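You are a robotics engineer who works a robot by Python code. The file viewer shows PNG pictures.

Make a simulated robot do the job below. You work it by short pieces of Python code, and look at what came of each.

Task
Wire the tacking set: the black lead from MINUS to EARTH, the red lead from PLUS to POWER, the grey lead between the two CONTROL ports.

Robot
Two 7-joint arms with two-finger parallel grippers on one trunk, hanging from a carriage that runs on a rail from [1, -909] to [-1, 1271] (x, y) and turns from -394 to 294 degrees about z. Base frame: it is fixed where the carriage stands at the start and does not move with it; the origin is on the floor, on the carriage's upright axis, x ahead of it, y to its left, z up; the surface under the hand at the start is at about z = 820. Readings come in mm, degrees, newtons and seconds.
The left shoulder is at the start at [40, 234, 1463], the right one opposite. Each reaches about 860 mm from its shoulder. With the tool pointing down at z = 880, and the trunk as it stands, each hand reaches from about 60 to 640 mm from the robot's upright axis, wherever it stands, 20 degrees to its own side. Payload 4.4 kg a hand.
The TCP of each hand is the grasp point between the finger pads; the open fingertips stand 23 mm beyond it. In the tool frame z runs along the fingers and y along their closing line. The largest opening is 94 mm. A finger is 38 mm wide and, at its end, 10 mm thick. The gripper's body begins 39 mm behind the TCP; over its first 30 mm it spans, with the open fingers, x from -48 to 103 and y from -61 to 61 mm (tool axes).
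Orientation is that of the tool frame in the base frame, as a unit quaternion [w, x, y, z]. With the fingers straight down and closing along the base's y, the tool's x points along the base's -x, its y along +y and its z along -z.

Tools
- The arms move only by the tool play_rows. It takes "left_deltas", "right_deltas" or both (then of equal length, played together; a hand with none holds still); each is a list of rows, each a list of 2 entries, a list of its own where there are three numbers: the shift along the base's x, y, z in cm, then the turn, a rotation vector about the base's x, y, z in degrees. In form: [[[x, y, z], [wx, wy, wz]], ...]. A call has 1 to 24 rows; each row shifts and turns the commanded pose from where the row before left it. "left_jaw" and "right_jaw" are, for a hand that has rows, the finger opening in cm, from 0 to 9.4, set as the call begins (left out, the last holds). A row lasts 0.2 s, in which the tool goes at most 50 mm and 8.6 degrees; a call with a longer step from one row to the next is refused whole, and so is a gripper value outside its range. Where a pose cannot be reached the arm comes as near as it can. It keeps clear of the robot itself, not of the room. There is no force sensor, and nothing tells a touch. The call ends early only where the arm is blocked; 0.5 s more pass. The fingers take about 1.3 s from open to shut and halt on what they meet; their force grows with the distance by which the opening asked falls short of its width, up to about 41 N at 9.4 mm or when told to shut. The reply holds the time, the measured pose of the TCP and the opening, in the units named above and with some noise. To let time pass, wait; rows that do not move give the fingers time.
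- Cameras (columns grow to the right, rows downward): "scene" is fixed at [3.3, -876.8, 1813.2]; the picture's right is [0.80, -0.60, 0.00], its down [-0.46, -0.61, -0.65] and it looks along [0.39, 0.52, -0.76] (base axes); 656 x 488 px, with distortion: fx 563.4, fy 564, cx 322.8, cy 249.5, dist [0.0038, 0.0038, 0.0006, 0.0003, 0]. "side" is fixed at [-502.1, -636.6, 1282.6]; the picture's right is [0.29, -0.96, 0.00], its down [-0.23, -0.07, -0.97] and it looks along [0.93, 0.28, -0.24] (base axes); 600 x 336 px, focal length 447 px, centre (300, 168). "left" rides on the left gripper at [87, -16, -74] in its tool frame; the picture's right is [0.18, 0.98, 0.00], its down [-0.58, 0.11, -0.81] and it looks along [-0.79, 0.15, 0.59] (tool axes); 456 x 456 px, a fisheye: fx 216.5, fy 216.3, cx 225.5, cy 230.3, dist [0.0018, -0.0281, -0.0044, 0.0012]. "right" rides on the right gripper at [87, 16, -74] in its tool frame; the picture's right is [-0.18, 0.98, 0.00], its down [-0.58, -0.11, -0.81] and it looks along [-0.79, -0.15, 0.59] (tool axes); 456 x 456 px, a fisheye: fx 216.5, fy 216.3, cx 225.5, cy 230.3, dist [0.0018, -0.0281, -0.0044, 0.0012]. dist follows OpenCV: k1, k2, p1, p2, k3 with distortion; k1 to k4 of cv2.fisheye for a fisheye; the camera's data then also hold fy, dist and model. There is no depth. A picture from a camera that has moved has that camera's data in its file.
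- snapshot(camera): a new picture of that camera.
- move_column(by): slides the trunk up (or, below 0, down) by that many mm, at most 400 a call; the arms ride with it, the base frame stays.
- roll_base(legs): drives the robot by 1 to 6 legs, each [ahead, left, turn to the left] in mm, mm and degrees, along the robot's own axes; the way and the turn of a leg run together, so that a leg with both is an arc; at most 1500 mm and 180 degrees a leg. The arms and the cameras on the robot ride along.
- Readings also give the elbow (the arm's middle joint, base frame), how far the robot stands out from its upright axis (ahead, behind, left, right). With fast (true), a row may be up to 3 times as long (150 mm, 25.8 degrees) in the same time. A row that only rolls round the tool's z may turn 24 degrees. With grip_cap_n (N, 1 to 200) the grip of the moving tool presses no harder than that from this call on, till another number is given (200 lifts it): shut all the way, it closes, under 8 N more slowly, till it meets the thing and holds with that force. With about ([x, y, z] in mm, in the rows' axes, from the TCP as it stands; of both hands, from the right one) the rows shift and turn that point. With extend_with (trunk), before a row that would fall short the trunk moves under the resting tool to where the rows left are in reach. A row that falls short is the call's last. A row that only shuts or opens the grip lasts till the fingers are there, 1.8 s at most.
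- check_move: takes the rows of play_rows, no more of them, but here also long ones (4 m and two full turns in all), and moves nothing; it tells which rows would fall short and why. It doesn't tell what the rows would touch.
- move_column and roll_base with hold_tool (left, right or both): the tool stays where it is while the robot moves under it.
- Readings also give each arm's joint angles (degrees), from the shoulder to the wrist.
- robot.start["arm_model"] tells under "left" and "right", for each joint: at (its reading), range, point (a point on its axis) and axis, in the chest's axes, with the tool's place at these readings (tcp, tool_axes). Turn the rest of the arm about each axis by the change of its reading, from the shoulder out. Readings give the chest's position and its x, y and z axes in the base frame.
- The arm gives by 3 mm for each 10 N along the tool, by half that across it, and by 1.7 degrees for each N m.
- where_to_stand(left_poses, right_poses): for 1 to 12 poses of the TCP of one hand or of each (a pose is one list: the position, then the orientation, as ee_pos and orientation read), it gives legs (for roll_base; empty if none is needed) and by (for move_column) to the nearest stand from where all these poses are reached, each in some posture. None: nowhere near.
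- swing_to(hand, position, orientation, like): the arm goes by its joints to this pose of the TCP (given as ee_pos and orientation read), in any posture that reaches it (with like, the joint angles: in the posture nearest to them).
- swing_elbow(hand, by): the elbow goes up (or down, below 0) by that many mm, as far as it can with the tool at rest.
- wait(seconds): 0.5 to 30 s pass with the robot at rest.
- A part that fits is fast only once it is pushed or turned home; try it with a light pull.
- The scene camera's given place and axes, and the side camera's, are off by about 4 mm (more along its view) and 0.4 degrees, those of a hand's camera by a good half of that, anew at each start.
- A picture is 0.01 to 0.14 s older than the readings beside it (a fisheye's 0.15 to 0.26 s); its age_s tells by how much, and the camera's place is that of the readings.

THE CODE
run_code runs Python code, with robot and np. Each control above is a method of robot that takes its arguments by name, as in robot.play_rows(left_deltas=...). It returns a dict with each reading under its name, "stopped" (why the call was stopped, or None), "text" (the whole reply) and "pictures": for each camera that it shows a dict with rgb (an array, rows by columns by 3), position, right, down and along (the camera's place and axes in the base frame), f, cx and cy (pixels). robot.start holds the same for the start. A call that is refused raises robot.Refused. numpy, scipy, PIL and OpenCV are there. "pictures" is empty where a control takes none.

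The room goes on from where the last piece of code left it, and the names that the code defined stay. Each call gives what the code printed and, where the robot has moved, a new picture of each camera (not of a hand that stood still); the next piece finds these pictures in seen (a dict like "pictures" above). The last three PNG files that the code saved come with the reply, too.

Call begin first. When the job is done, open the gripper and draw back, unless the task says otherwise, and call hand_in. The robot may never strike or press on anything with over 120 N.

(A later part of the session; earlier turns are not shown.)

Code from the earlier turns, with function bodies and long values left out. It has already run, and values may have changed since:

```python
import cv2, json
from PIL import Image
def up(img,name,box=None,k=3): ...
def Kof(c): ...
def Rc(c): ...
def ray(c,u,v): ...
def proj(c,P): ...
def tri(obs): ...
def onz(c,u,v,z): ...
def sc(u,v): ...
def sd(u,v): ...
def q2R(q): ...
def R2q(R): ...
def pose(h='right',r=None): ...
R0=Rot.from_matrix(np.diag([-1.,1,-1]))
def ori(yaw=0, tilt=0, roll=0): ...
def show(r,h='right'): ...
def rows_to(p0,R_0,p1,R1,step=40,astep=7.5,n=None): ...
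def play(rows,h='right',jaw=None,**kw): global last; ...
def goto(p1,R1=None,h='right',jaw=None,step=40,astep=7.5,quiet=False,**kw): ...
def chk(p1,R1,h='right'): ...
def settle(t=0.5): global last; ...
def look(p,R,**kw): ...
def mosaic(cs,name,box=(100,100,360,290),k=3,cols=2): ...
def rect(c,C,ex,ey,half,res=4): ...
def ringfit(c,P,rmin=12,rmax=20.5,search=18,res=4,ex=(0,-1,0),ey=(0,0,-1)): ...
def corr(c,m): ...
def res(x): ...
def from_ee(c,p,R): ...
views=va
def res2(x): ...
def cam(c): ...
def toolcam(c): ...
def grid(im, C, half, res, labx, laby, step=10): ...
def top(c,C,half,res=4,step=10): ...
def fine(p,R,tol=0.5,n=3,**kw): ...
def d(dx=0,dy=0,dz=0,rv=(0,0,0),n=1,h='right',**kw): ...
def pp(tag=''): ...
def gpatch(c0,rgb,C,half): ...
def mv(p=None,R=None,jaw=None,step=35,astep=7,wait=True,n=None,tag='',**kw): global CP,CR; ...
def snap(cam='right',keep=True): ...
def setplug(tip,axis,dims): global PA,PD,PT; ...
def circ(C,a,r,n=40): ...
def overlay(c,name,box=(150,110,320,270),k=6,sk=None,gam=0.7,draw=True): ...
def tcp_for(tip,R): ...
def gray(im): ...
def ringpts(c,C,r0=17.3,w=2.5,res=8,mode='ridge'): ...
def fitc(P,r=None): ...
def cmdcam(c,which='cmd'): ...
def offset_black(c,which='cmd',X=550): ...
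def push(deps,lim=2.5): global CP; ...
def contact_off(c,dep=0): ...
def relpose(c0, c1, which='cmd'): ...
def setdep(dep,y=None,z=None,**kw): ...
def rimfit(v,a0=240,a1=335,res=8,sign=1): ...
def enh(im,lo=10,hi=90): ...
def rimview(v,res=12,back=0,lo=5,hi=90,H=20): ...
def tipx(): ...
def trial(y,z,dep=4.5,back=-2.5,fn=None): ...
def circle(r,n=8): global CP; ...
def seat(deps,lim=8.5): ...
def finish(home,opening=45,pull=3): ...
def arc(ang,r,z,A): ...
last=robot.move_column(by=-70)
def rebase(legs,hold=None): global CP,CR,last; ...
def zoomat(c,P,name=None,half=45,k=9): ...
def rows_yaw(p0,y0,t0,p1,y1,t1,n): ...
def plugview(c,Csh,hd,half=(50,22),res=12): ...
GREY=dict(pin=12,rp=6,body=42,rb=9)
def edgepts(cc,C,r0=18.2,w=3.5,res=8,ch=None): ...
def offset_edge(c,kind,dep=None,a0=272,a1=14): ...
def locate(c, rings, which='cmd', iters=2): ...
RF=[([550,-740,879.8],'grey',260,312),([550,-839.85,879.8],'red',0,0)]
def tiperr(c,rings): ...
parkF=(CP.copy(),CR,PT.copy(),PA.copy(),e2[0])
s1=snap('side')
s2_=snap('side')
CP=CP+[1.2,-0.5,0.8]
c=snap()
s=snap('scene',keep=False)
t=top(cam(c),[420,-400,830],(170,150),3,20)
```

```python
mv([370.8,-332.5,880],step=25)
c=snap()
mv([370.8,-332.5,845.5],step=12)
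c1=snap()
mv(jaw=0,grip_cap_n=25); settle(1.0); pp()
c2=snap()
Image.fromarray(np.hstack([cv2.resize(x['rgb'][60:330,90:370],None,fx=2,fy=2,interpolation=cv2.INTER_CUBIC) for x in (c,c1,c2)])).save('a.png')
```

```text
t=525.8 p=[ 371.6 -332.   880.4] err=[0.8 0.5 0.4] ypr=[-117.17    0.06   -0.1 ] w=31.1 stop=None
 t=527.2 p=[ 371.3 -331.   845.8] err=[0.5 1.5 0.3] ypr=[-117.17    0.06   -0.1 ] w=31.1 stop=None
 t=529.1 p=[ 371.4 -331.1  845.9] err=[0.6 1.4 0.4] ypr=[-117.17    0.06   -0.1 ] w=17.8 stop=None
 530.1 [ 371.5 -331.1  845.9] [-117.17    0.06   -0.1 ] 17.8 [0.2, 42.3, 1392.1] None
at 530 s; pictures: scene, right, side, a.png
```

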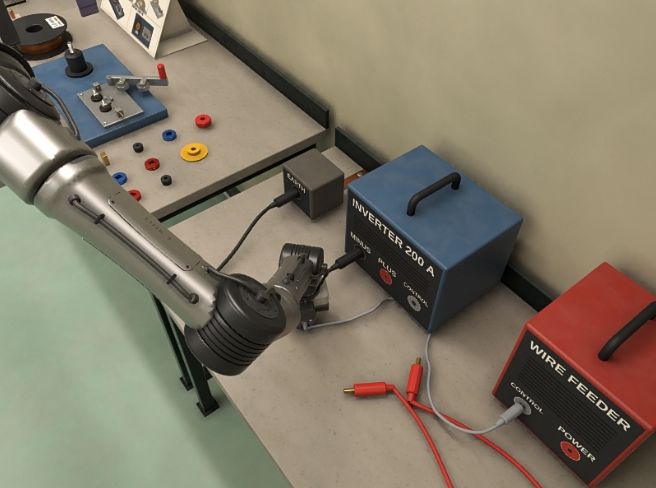

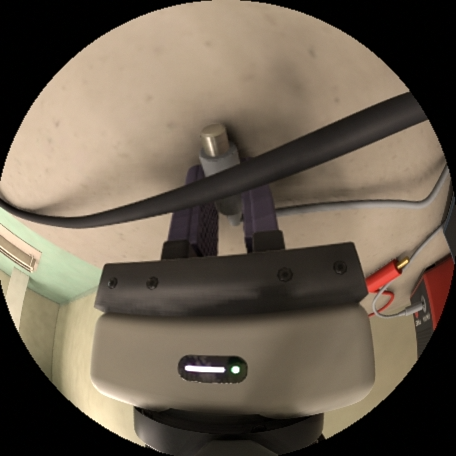

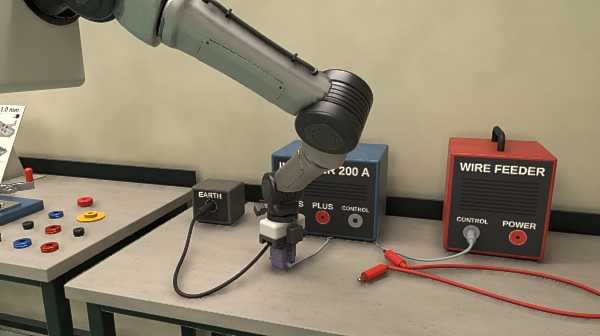

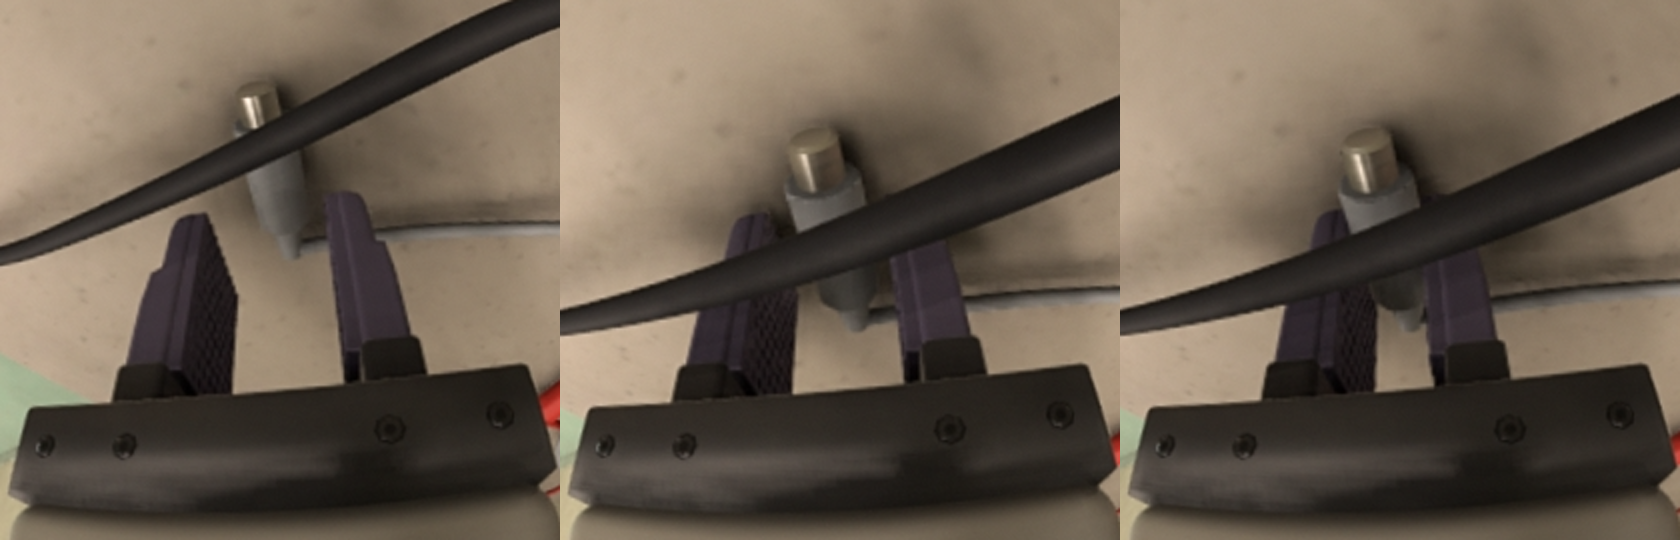

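```python
mv([370.8,-332.5,848.5],step=5,wait=False)
mv([373,-388,849],step=15)
mv([372,-400,850],ori(-25,0),astep=7,wait=False)
mv([380,-430,850],ori(60,0),astep=7,wait=False)
mv([402,-438,850],ori(115,0),astep=7)
c=snap(); show(last)
Image.fromarray(top(cam(c),[420,-430,830],(150,150),3,20)).save('c.png')
```

```text
t=530.7 p=[ 370.  -332.3  848.3] err=[-0.8  0.2 -0.2] ypr=[-117.17    0.06   -0.1 ] w=17.8 stop=None
 t=532.5 p=[ 373.8 -389.2  849.7] err=[ 0.8 -1.2  0.7] ypr=[-117.17    0.06   -0.1 ] w=17.8 stop=None
 t=535.6 p=[ 371.9 -400.8  850.7] err=[-0.1 -0.8  0.7] ypr=[-25.41  -0.03  -0.11] w=17.9 stop=None
 t=538.7 p=[ 379.6 -430.1  850.7] err=[-0.4 -0.1  0.7] ypr=[59.84  0.11 -0.2 ] w=17.9 stop=None
 t=541.1 p=[ 402.5 -438.7  849.8] err=[ 0.5 -0.7 -0.2] ypr=[114.91   0.03  -0.16] w=17.9 stop=None
t=541.1 right p=[ 402.5 -438.7  849.8] yaw/roll/tilt=114.9,0.0,-0.2 w=17.9 stopped=None j=[50.4, 61.1, -100.6, 78.9, 75.5, -42.7, -88.7]
at 541 s; pictures: scene, right, side, c.png
```

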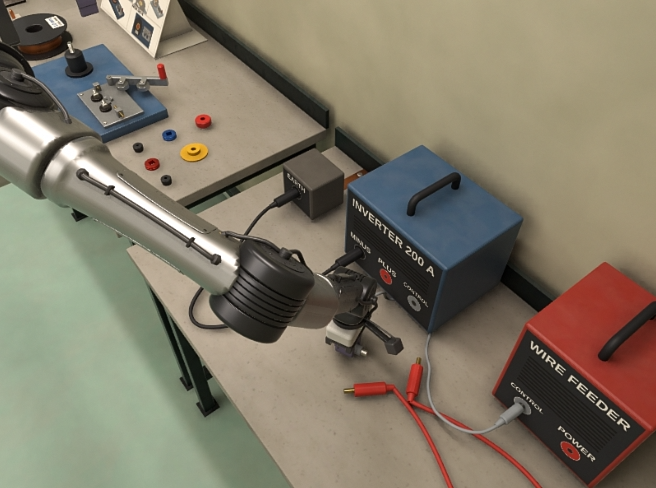

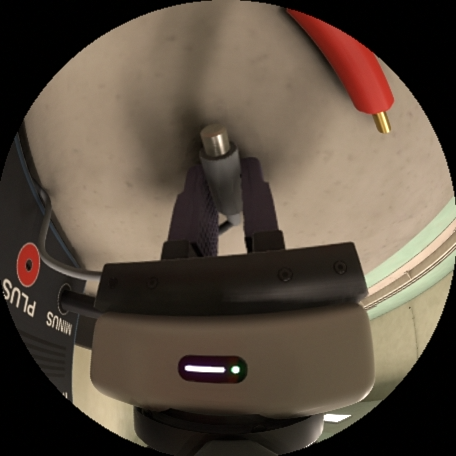

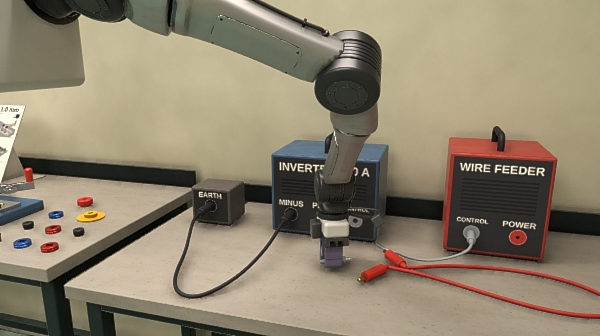

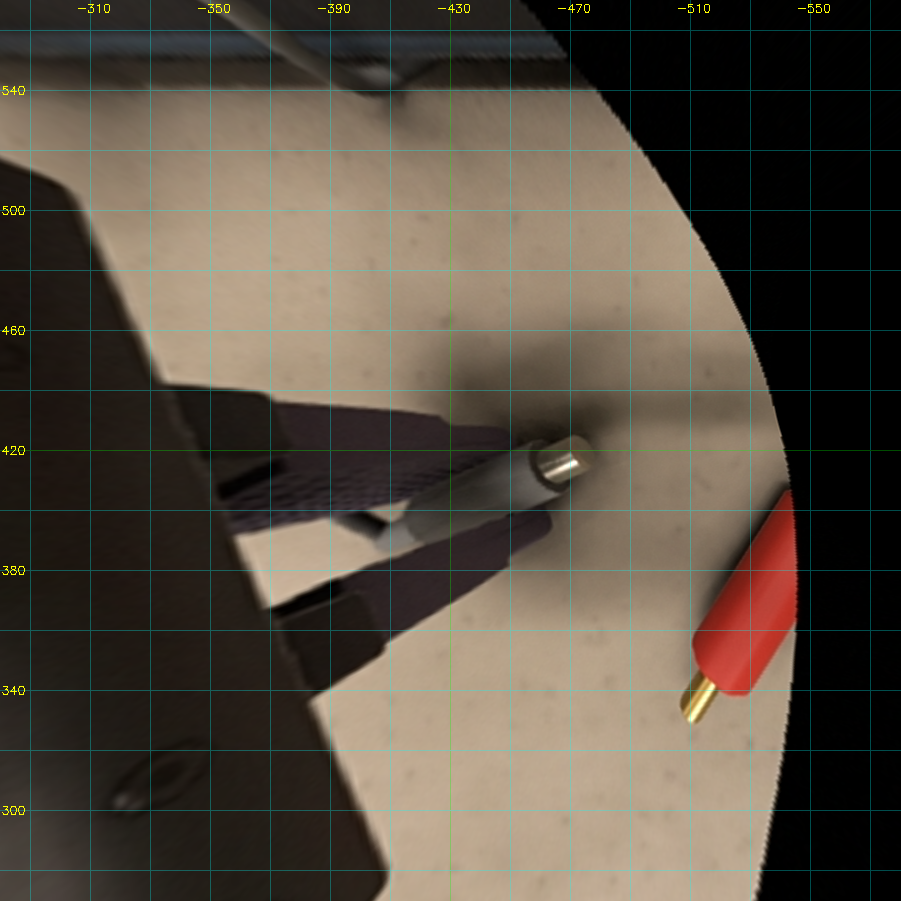

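```python
mv([402,-438,845.3],step=3)
mv(jaw=22); settle(0.7)
mv(jaw=40); settle(0.7)
c0=snap()
mv([402,-438,935],step=20)
c=snap(); show(last)
Image.fromarray(top(cam(c),[420,-430,829],(150,150),3,20)).save('c.png')
```

```text
t=542.4 p=[ 402.3 -439.   845.7] err=[ 0.3 -1.   0.4] ypr=[114.75   0.1   -0.06] w=17.9 stop=None
 t=543.4 p=[ 402.2 -439.   845.6] err=[ 0.2 -1.   0.3] ypr=[114.75   0.1   -0.06] w=22.0 stop=None
 t=545.6 p=[ 402.1 -439.   845.6] err=[ 0.1 -1.   0.3] ypr=[114.75   0.25  -0.03] w=39.7 stop=None
 t=548.3 p=[ 403.5 -438.5  936.7] err=[ 1.5 -0.5  1.7] ypr=[114.75   0.25  -0.03] w=39.7 stop=None
t=548.3 right p=[ 403.5 -438.5  936.7] yaw/roll/tilt=114.7,0.3,-0.0 w=39.7 stopped=None j=[56.4, 70.1, -97.4, 92.8, 73.9, -52.3, -85.7]
at 548 s; pictures: scene, right, side, c.png
```

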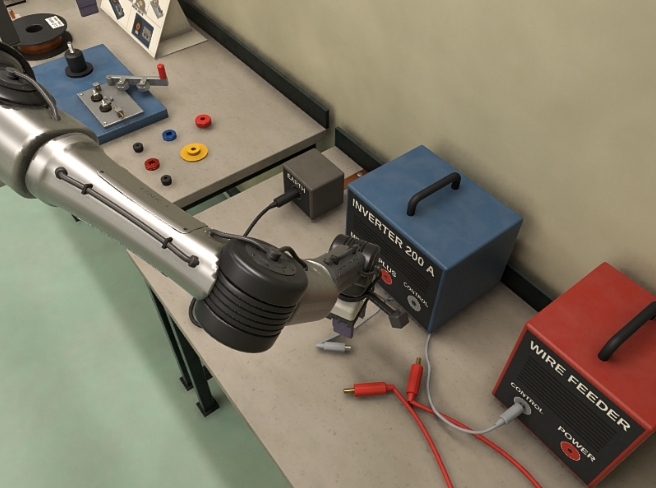

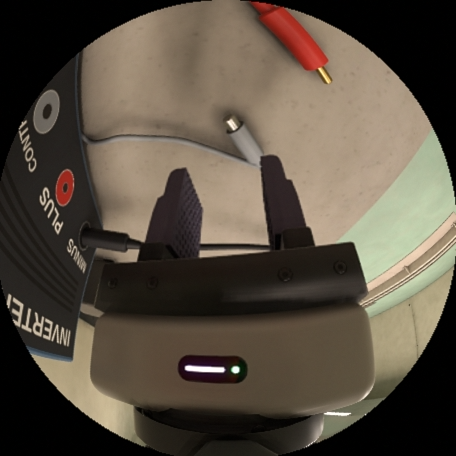

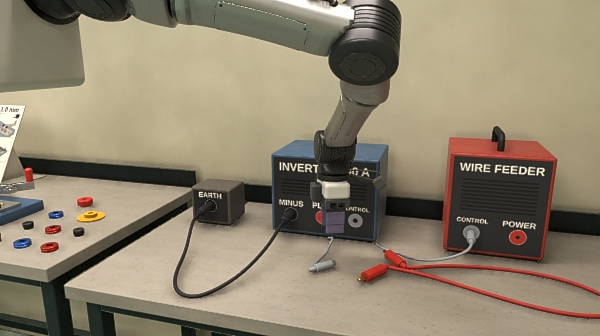

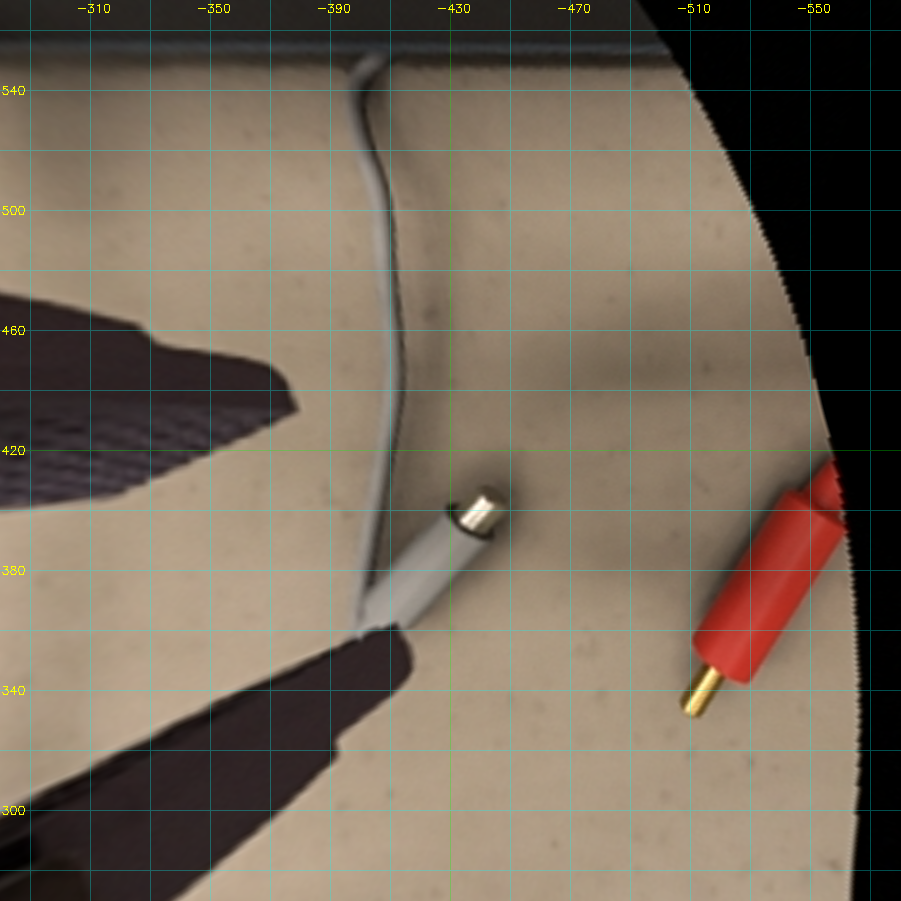

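```python
mv([385,-425,935],ori(40,0),wait=False)
mv([375,-420,915],ori(-42,15))
c=snap(); show(last)
Image.fromarray(top(cam(c),[420,-430,829],(100,100),4,10)).save('c.png')
Image.fromarray(plugview(c,[396,-436,829],-42,(55,40),8)).save('b.png')
```

```text
t=550.9 p=[ 385.4 -425.2  936.5] err=[ 0.4 -0.2  1.5] ypr=[39.88  0.04 -0.11] w=39.7 stop=None
 t=554.3 p=[ 375.6 -419.   914.8] err=[ 0.6  1.  -0.2] ypr=[-42.05   0.05  14.87] w=39.7 stop=None
t=554.3 right p=[ 375.6 -419.   914.8] yaw/roll/tilt=-42.1,0.1,14.9 w=39.7 stopped=None j=[40.7, 71.2, -86.7, 103.0, 41.8, -52.4, 95.0]
at 554 s; pictures: scene, right, side, c.png, b.png
```

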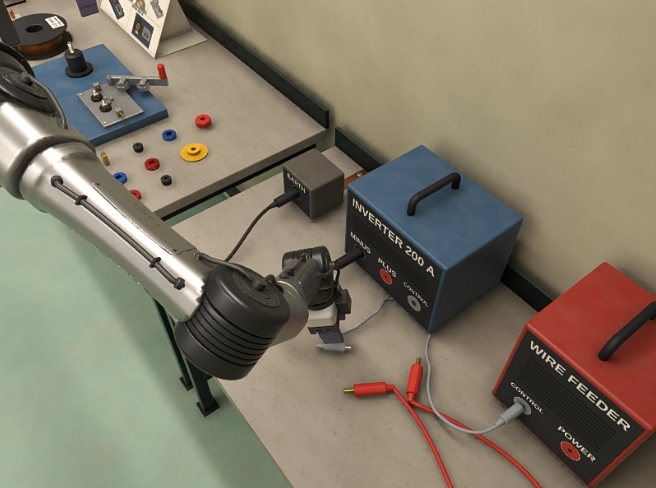

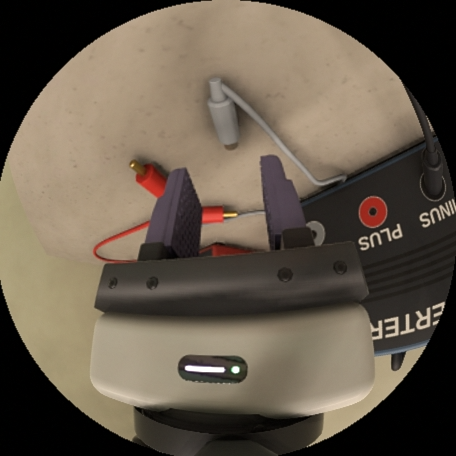

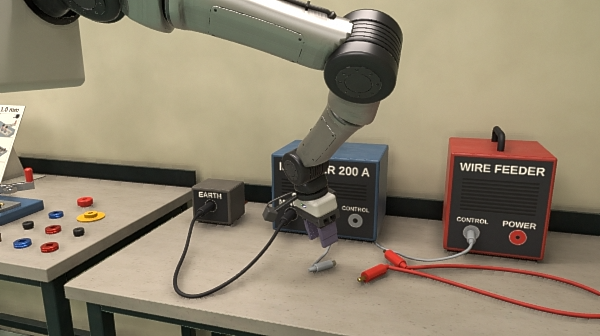

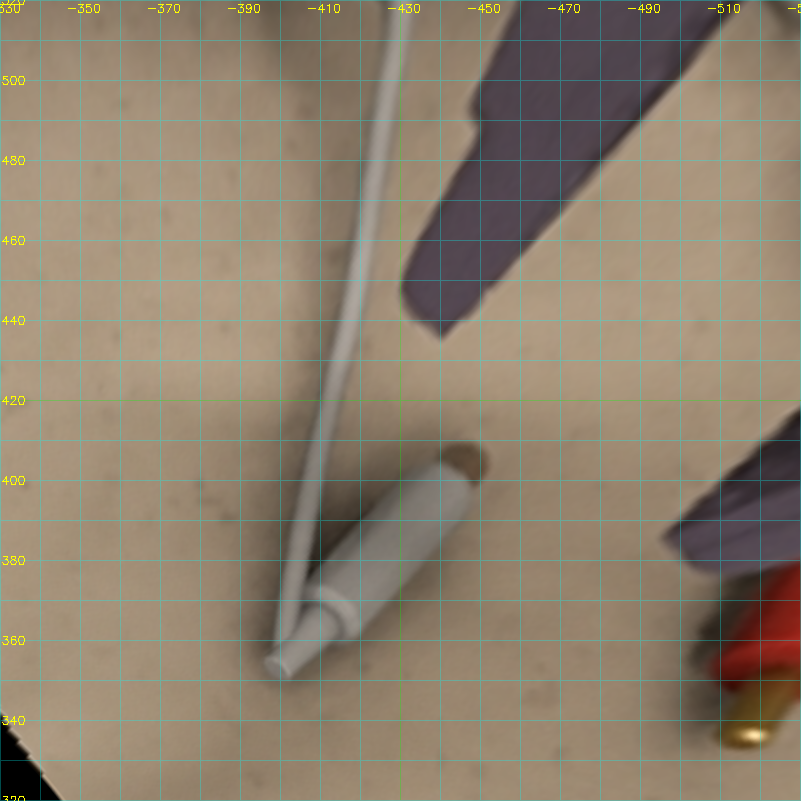

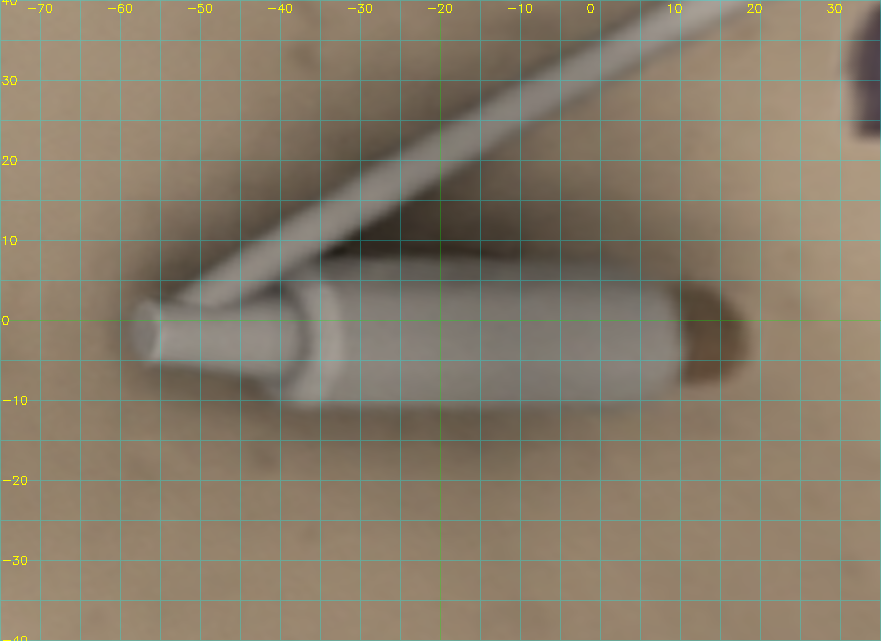

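```python
mv([402.5,-443.8,885],ori(-42,0),jaw=28)
c0=snap()
mv([402.5,-443.8,845.8],step=12)
c1=snap()
mv(jaw=0,grip_cap_n=20); settle(1.0); pp()
c2=snap()
Image.fromarray(np.hstack([cv2.resize(x['rgb'][40:310,90:370],None,fx=2,fy=2,interpolation=cv2.INTER_CUBIC) for x in (c0,c1,c2)])).save('a.png')
```

```text
t=555.9 p=[ 403.7 -444.1  885. ] err=[ 1.2 -0.3  0. ] ypr=[-42.09   0.    -0.  ] w=27.8 stop=None
 t=557.8 p=[ 403.  -443.6  845.7] err=[ 0.5  0.2 -0.1] ypr=[-42.09  -0.15  -0.07] w=27.8 stop=None
 t=559.4 p=[ 403.  -443.6  845.7] err=[ 0.5  0.2 -0.1] ypr=[-42.09   0.    -0.  ] w=17.9 stop=None
 560.4 [ 403.  -443.6  845.7] [-42.09  -0.04  -0.11] 17.9 [0.8, 42.8, 1394.7] None
at 560 s; pictures: scene, right, side, a.png
```

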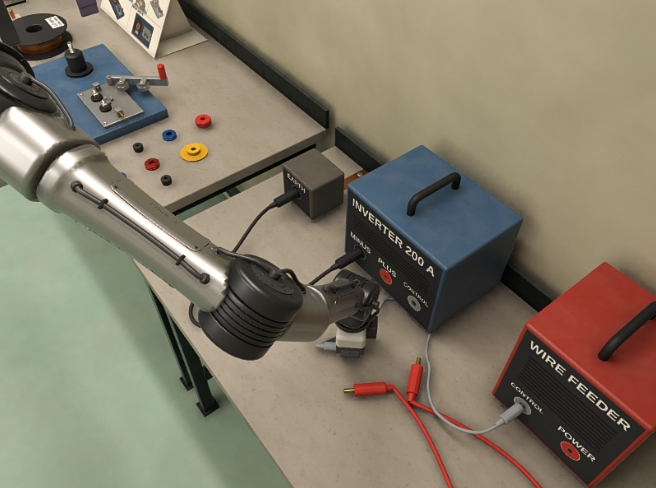

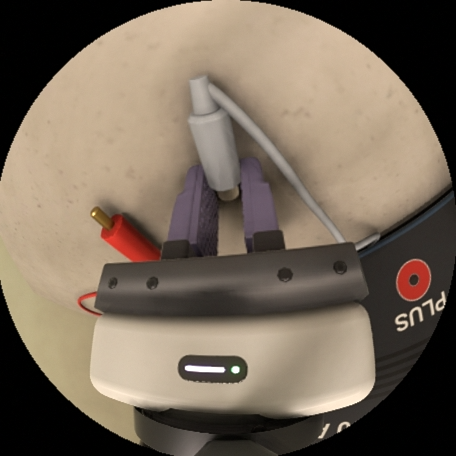

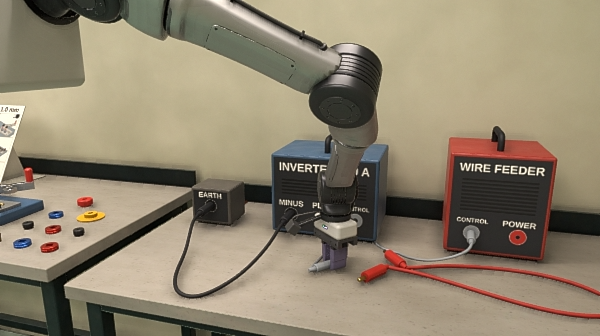

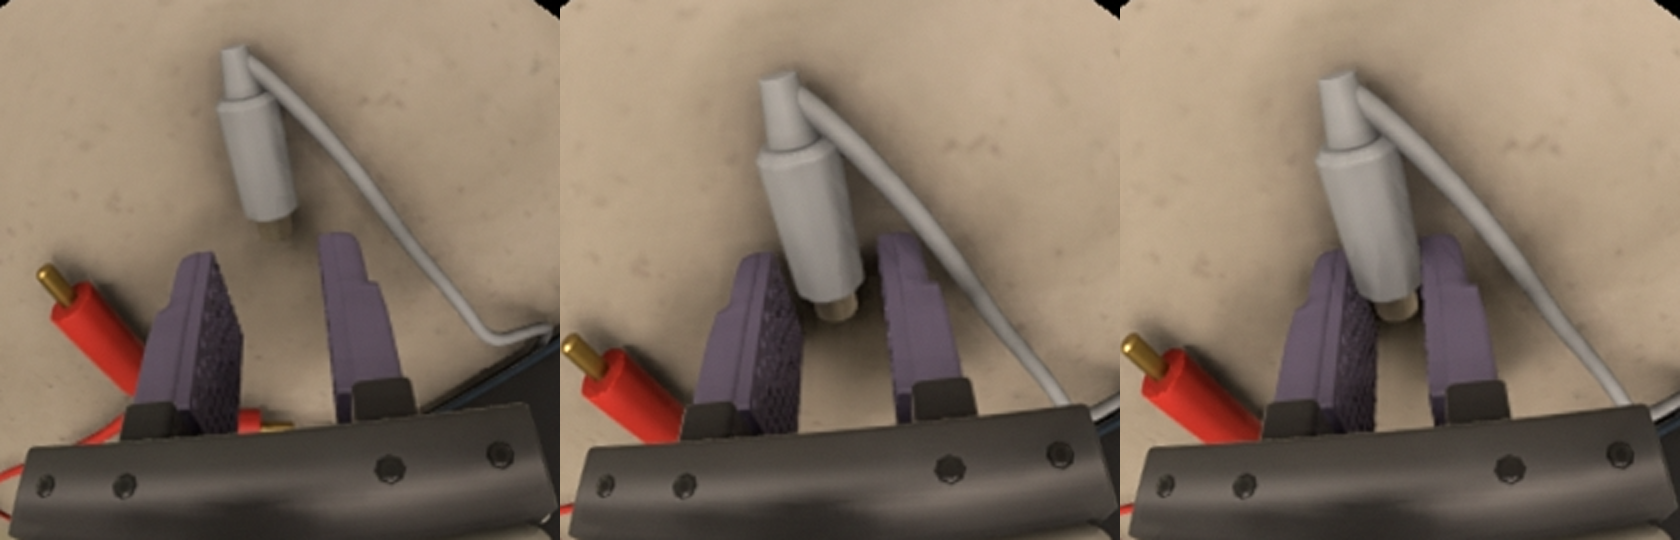

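```python
J=np.array([353.4,-399.6])
for h in (-55,-68,-82,-95):
    mv([*(J+66*np.array([np.cos(np.radians(h)),np.sin(np.radians(h))])),846.2],ori(h,0),step=12,wait=(h==-95))
mv(CP+[0,0,-0.6]); mv(jaw=22); settle(0.5); mv(jaw=34); settle(0.5)
c0=snap()
mv(CP+[0,0,40],step=15,wait=False)
mv([350,-428,890],ori(-95,22))
c=snap(); show(last)
Image.fromarray(plugview(c,[*(J+59*np.array([np.cos(np.radians(-95)),np.sin(np.radians(-95))])),829],-95,(55,40),8)).save('b.png')
```

```text
t=561.3 p=[ 392.  -452.9  846.2] err=[0.74 0.76 0.  ] ypr=[-55.18  -0.05  -0.1 ] w=17.9 stop=None
 t=562.1 p=[ 380.  -461.2  846.9] err=[ 1.88 -0.41  0.7 ] ypr=[-68.08   0.03  -0.16] w=17.9 stop=None
 t=563.0 p=[ 363.2 -465.7  846.1] err=[ 0.61 -0.74 -0.1 ] ypr=[-82.46   0.09  -0.08] w=17.9 stop=None
 t=564.3 p=[ 349.5 -466.   846.1] err=[ 1.85 -0.65 -0.1 ] ypr=[-95.27  -0.01  -0.16] w=17.9 stop=None
 t=565.0 p=[ 349.6 -466.   846.1] err=[ 1.95 -0.65  0.5 ] ypr=[-95.27  -0.01  -0.16] w=17.9 stop=None
 t=566.6 p=[ 349.5 -465.4  844.5] err=[ 1.85 -0.05 -1.1 ] ypr=[-95.03  -0.01  -0.16] w=22.0 stop=None
 t=568.5 p=[ 349.5 -465.4  844.5] err=[ 1.85 -0.05 -1.1 ] ypr=[-95.03  -0.01  -0.16] w=33.8 stop=None
 t=570.1 p=[ 348.1 -464.6  885.9] err=[0.45 0.75 0.3 ] ypr=[-95.19   0.08  -0.08] w=33.8 stop=None
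 t=571.9 p=[ 351.4 -428.3  891.3] err=[ 1.4 -0.3  1.3] ypr=[-95.06   0.32  22.03] w=33.8 stop=None
t=571.9 right p=[ 351.4 -428.3  891.3] yaw/roll/tilt=-95.1,0.3,22.0 w=33.8 stopped=None j=[38.3, 65.2, -85.4, 98.3, 42.4, -70.1, 146.1]
at 572 s; pictures: scene, right, side, b.png
```

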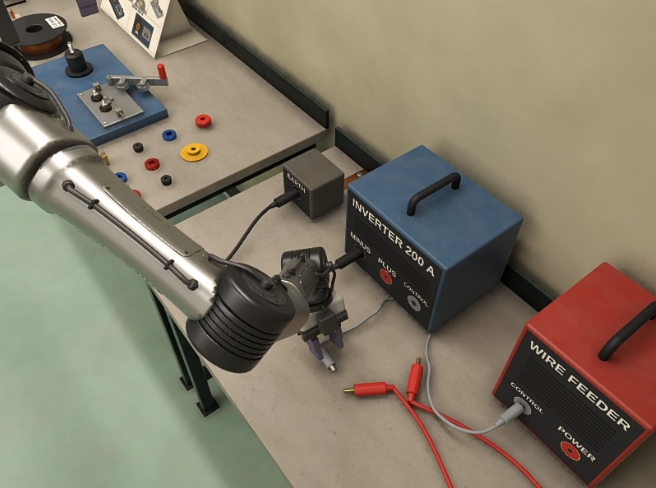

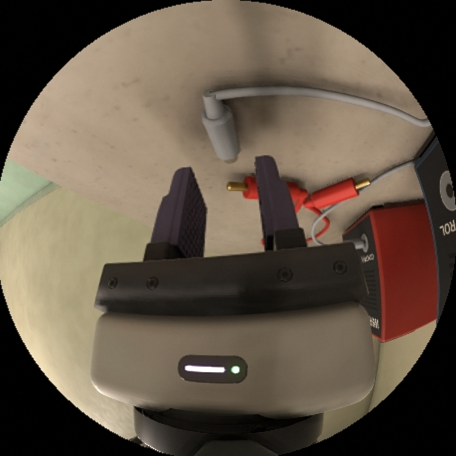

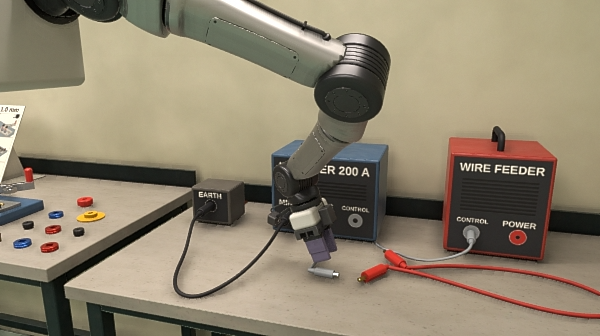

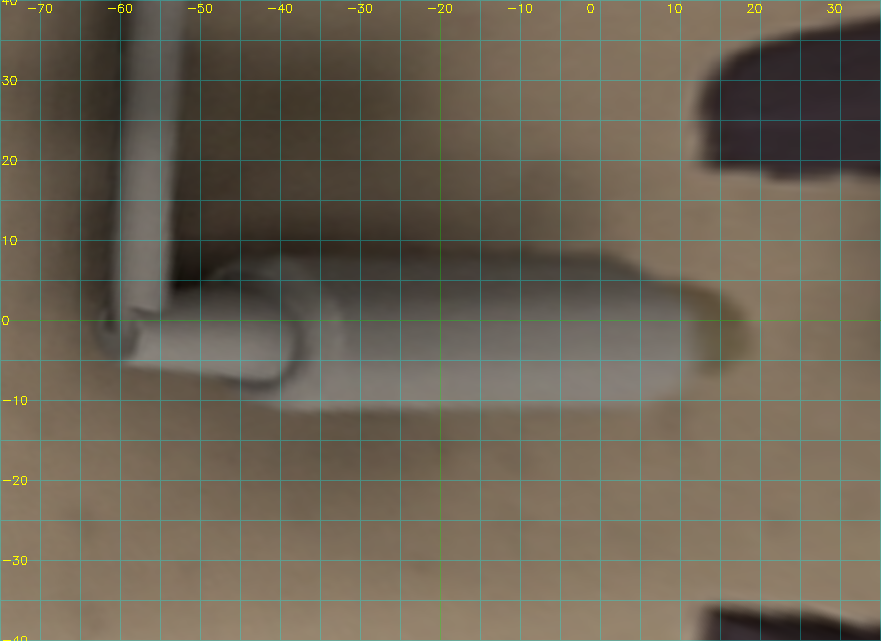

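```python
mv([349.4,-426.5,868],step=12,wait=False)
mv([349.4,-424.8,850],step=8)
c1=snap()
mv(jaw=0,grip_cap_n=200); settle(1.0); pp()
c2=snap()
mv(CP+[6,-8,25],step=10)
cg=snap()
print(parkF)
Image.fromarray(np.hstack([cv2.resize(x['rgb'][60:330,90:370],None,fx=2,fy=2,interpolation=cv2.INTER_CUBIC) for x in (c1,c2,cg)])).save('a.png')
PT,PA=parkF[2].copy(),parkF[3].copy(); PD=GREY
overlay(cg,'b.png')
```

```text
t=572.6 p=[ 351.6 -427.1  867. ] err=[ 2.2 -0.6 -1. ] ypr=[-95.05  -0.09  21.96] w=33.8 stop=None
 t=574.2 p=[ 349.9 -424.8  849.2] err=[ 0.5  0.  -0.8] ypr=[-95.13  -0.09  21.78] w=33.8 stop=None
 t=575.4 p=[ 350.  -424.8  849.3] err=[ 0.6  0.  -0.7] ypr=[-95.05  -0.09  21.96] w=17.5 stop=None
 576.4 [ 350.  -424.8  849.3] [-95.05  -0.09  21.96] 17.5 [-0.4, 42.1, 1393.9] None
 t=577.9 p=[ 356.9 -433.4  875.4] err=[ 1.5 -0.6  0.4] ypr=[-95.13  -0.09  21.78] w=17.5 stop=None
(array([ 511.42, -739.7 ,  901.53]), Rotation.from_matrix(array([[-0.93,  0.  ,  0.37],
                            [ 0.  ,  1.  ,  0.  ],
                            [-0.37,  0.  , -0.93]])), array([-34.75,   0.  ,  37.26]), array([-0.93,  0.  ,  0.38]), np.float64(7.591651607112112))
at 578 s; pictures: scene, right, side, a.png, b.png
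```

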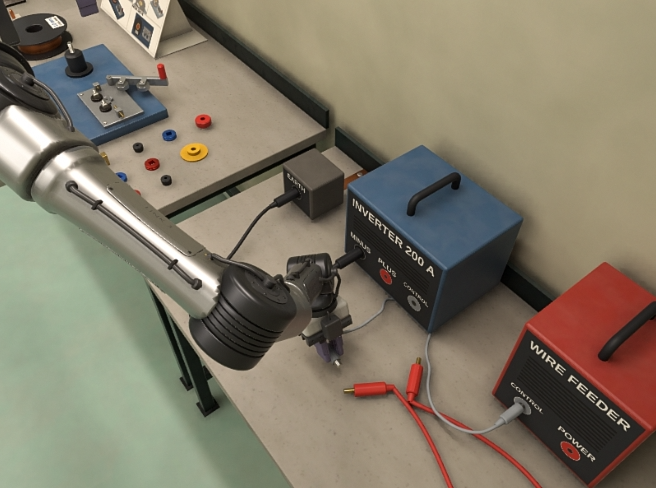

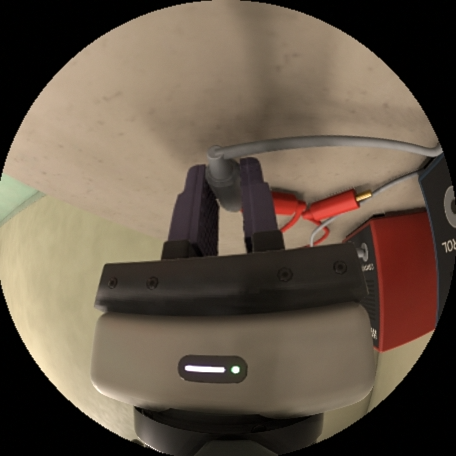

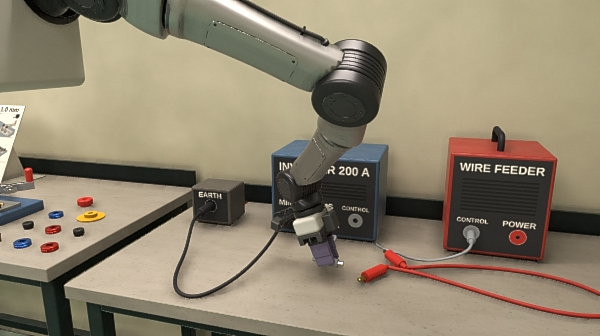

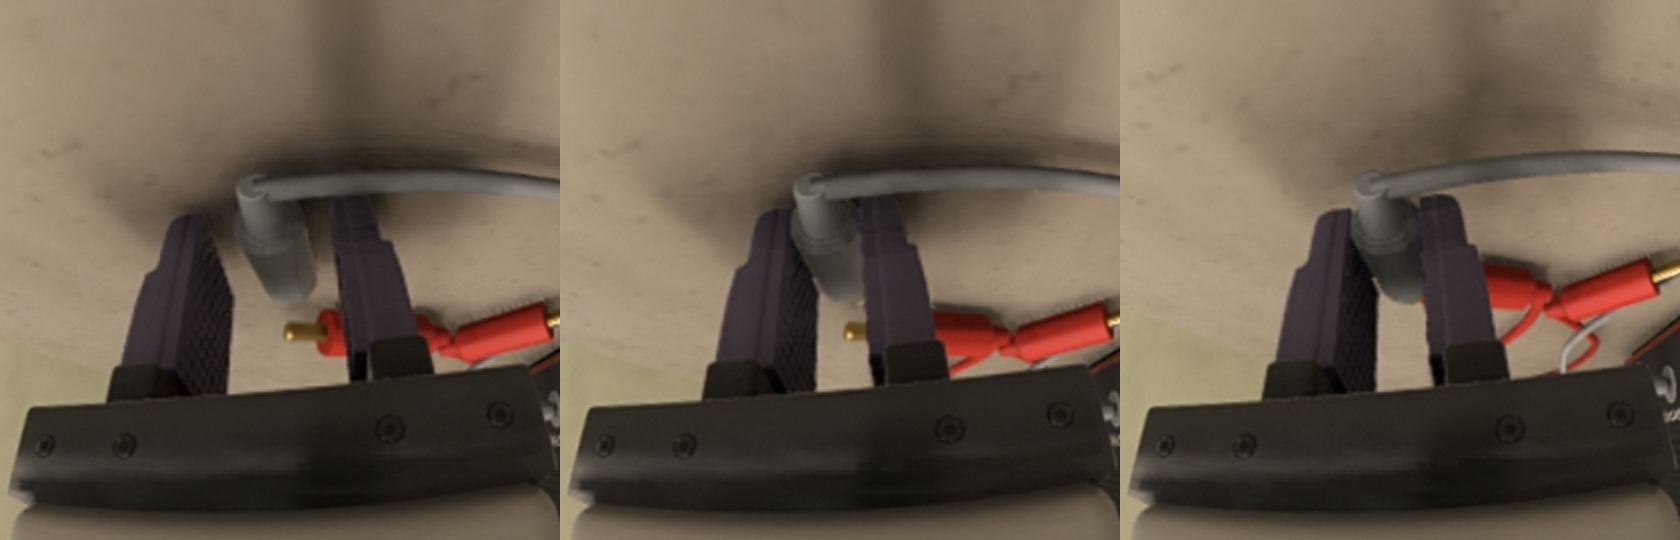

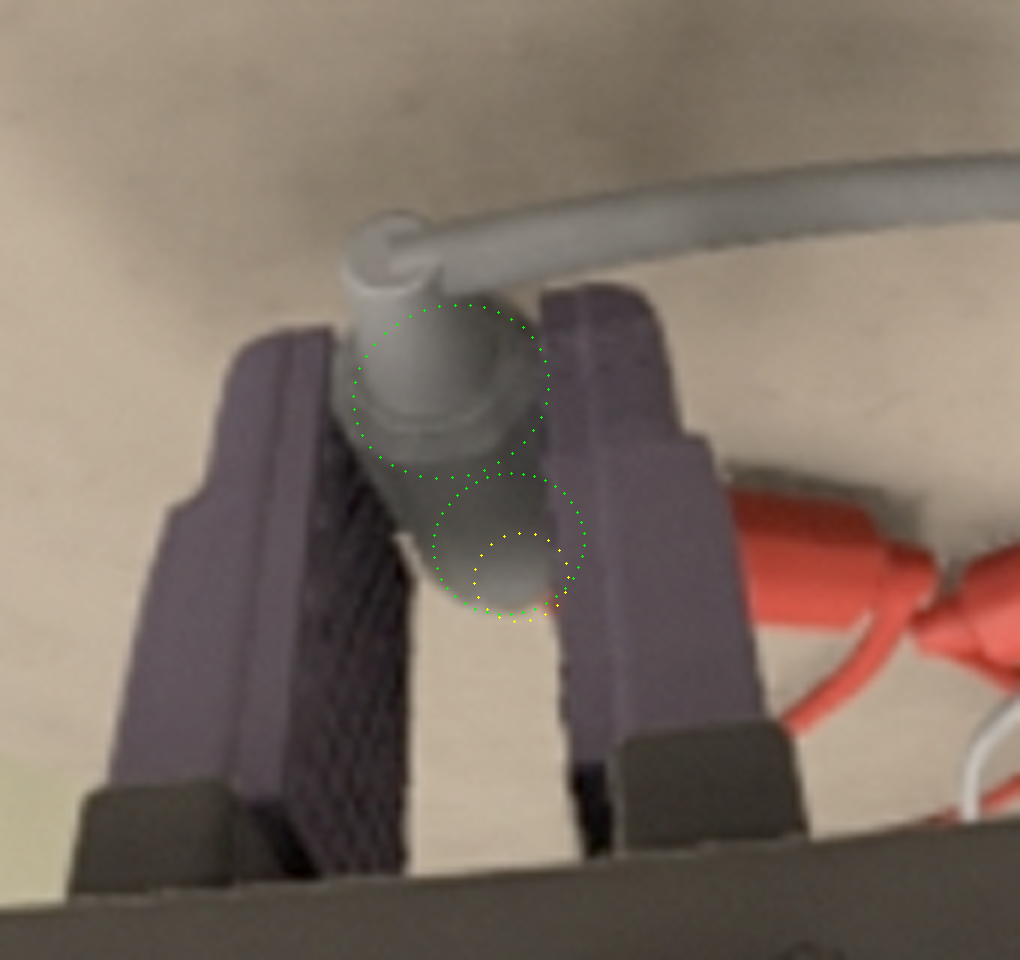

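```python
mv([385,-455,890],ori(-80,22),step=15,wait=False)
mv([425,-470,901],ori(-40,22),step=15,wait=False)
mv([450,-465.3,901.5],ori(0,22),step=15)
c=snap(); show(last); print(last['stands out'])
old=[v for v in views if 'cmd' in v and abs(v['cmd'][0][1]+739.7)<4 and abs(v['cmd'][0][2]-901.5)<4]
print([np.round(v['cmd'][0],1) for v in old])
Image.fromarray(np.hstack([overlay(old[0],None,(170,125,290,245),7),overlay(c,None,(170,125,290,245),7)])).save('b.png')
print(RF)
```

```text
t=579.0 p=[ 387.3 -454.6  889.3] err=[ 2.3  0.4 -0.7] ypr=[-79.8    0.17  21.95] w=17.5 stop=None
 t=580.7 p=[ 427.3 -470.6  901.4] err=[ 2.3 -0.6  0.4] ypr=[-40.28  -0.08  21.88] w=17.5 stop=None
 t=582.9 p=[ 451.6 -465.1  902.2] err=[1.6 0.2 0.7] ypr=[-0.49 -0.14 21.79] w=17.5 stop=None
t=582.9 right p=[ 451.6 -465.1  902.2] yaw/roll/tilt=-0.5,-0.1,21.8 w=17.5 stopped=None j=[54.7, 67.5, -102.5, 84.3, 57.0, -25.6, 41.1]
[479.0, 94.0, 679.0, 636.0]
[array([ 481.8, -740. ,  901.3]), array([ 499.8, -740. ,  901.3]), array([ 502.3, -740.2,  901.5]), array([ 506.8, -740.2,  901.5]), array([ 508.8, -739.7,  901.5]), array([ 510.3, -739.7,  901.5]), array([ 511.8, -739.7,  901.5]), array([ 513.8, -739.7,  901.5]), array([ 509.8, -739.7,  901.5]), array([ 511.4, -739.7,  901.5])]
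[([550, -740, 879.8], 'grey', 260, 312), ([550, -839.85, 879.8], 'red', 0, 0)]
at 583 s; pictures: scene, right, side, b.png
```

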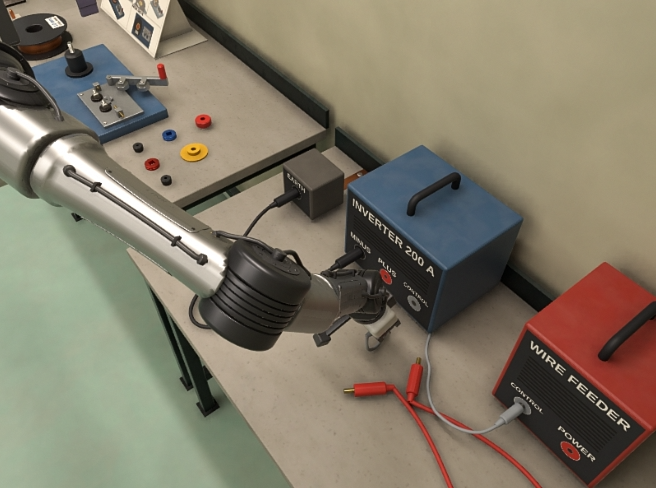

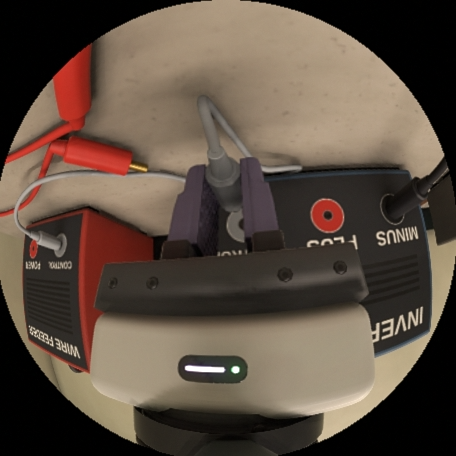

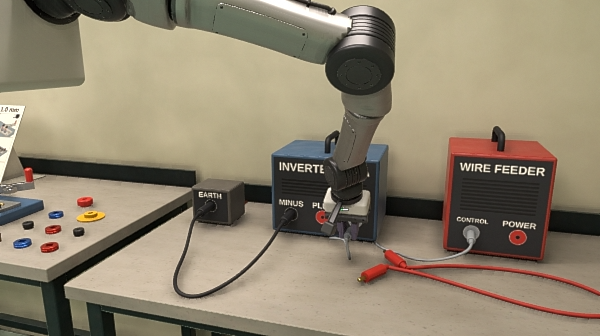

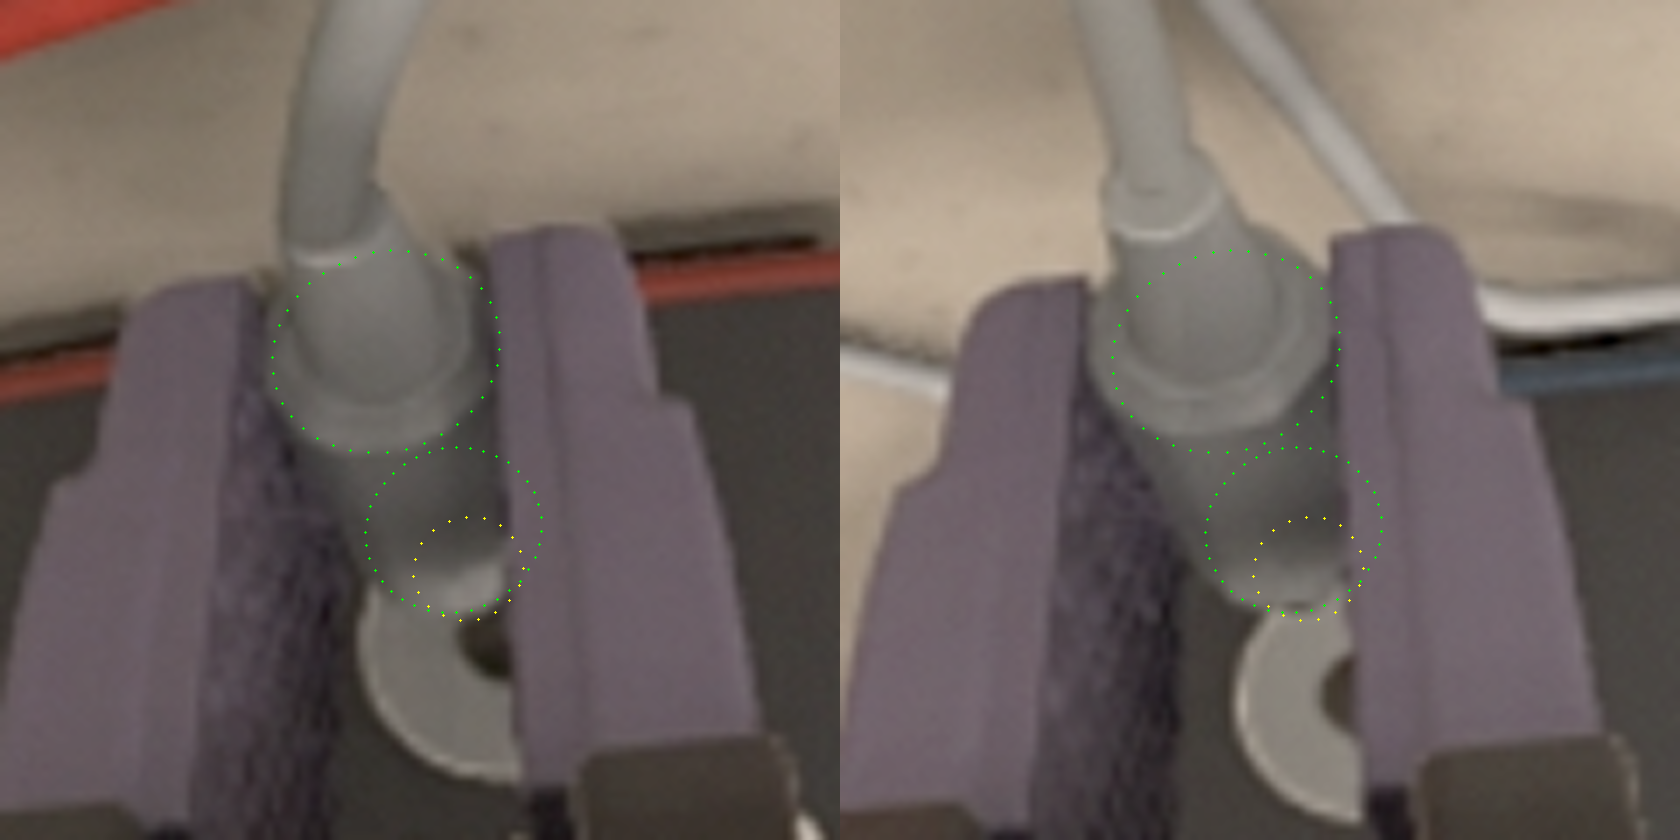

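```python
sh=[*(J+59*np.array([np.cos(np.radians(-95)),np.sin(np.radians(-95))])),829]
print([ (i,np.round(views[i]['cmd'][0],1)) for i in range(-8,0)])
ims=[plugview(views[i],sh,-95,(55,16),10) for i in (-6,-5,-4)]
Image.fromarray(np.vstack(ims)).save('a.png')
i0=[i for i,v in enumerate(views) if v is old[0]][0]
print([(i,np.round(views[i]['cmd'][0],1), np.round((views[i]['cmd'][1]*R0.inv()).as_euler('ZXY',degrees=True),1)) for i in range(i0-8,i0+1)])
print(GREY)
```

```text
[(-8, array([ 402.5, -443.8,  845.8])), (-7, array([ 402.5, -443.8,  845.8])), (-6, array([ 347.6, -465.3,  845.6])), (-5, array([ 350., -428.,  890.])), (-4, array([ 349.4, -424.8,  850. ])), (-3, array([ 349.4, -424.8,  850. ])), (-2, array([ 355.4, -432.8,  875. ])), (-1, array([ 450. , -465.3,  901.5]))]
[(85, array([ 275., -445.,  870.]), array([-63.,   0.,   0.])), (86, array([ 250., -400.,  872.]), array([-63.,   0., -20.])), (87, array([ 287.6, -478.9,  915.5]), array([86.,  0.,  0.])), (88, array([ 250., -510.,  900.]), array([-134.,    0.,    0.])), (89, array([ 293., -467.,  885.]), array([-134.,    0.,  -22.])), (90, array([ 290.3, -467.9,  850. ]), array([-134.5,    0. ,  -22. ])), (91, array([ 290.3, -467.9,  850. ]), array([-134.5,    0. ,  -22. ])), (92, array([ 343.2, -531.6,  996.2]), array([-95.1,   0. , -22.4])), (93, array([ 481.8, -740. ,  901.3]), array([ -0.,   0., -22.]))]
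{'pin': 12, 'rp': 6, 'body': 42, 'rb': 9}
at 583 s; pictures: a.png
```

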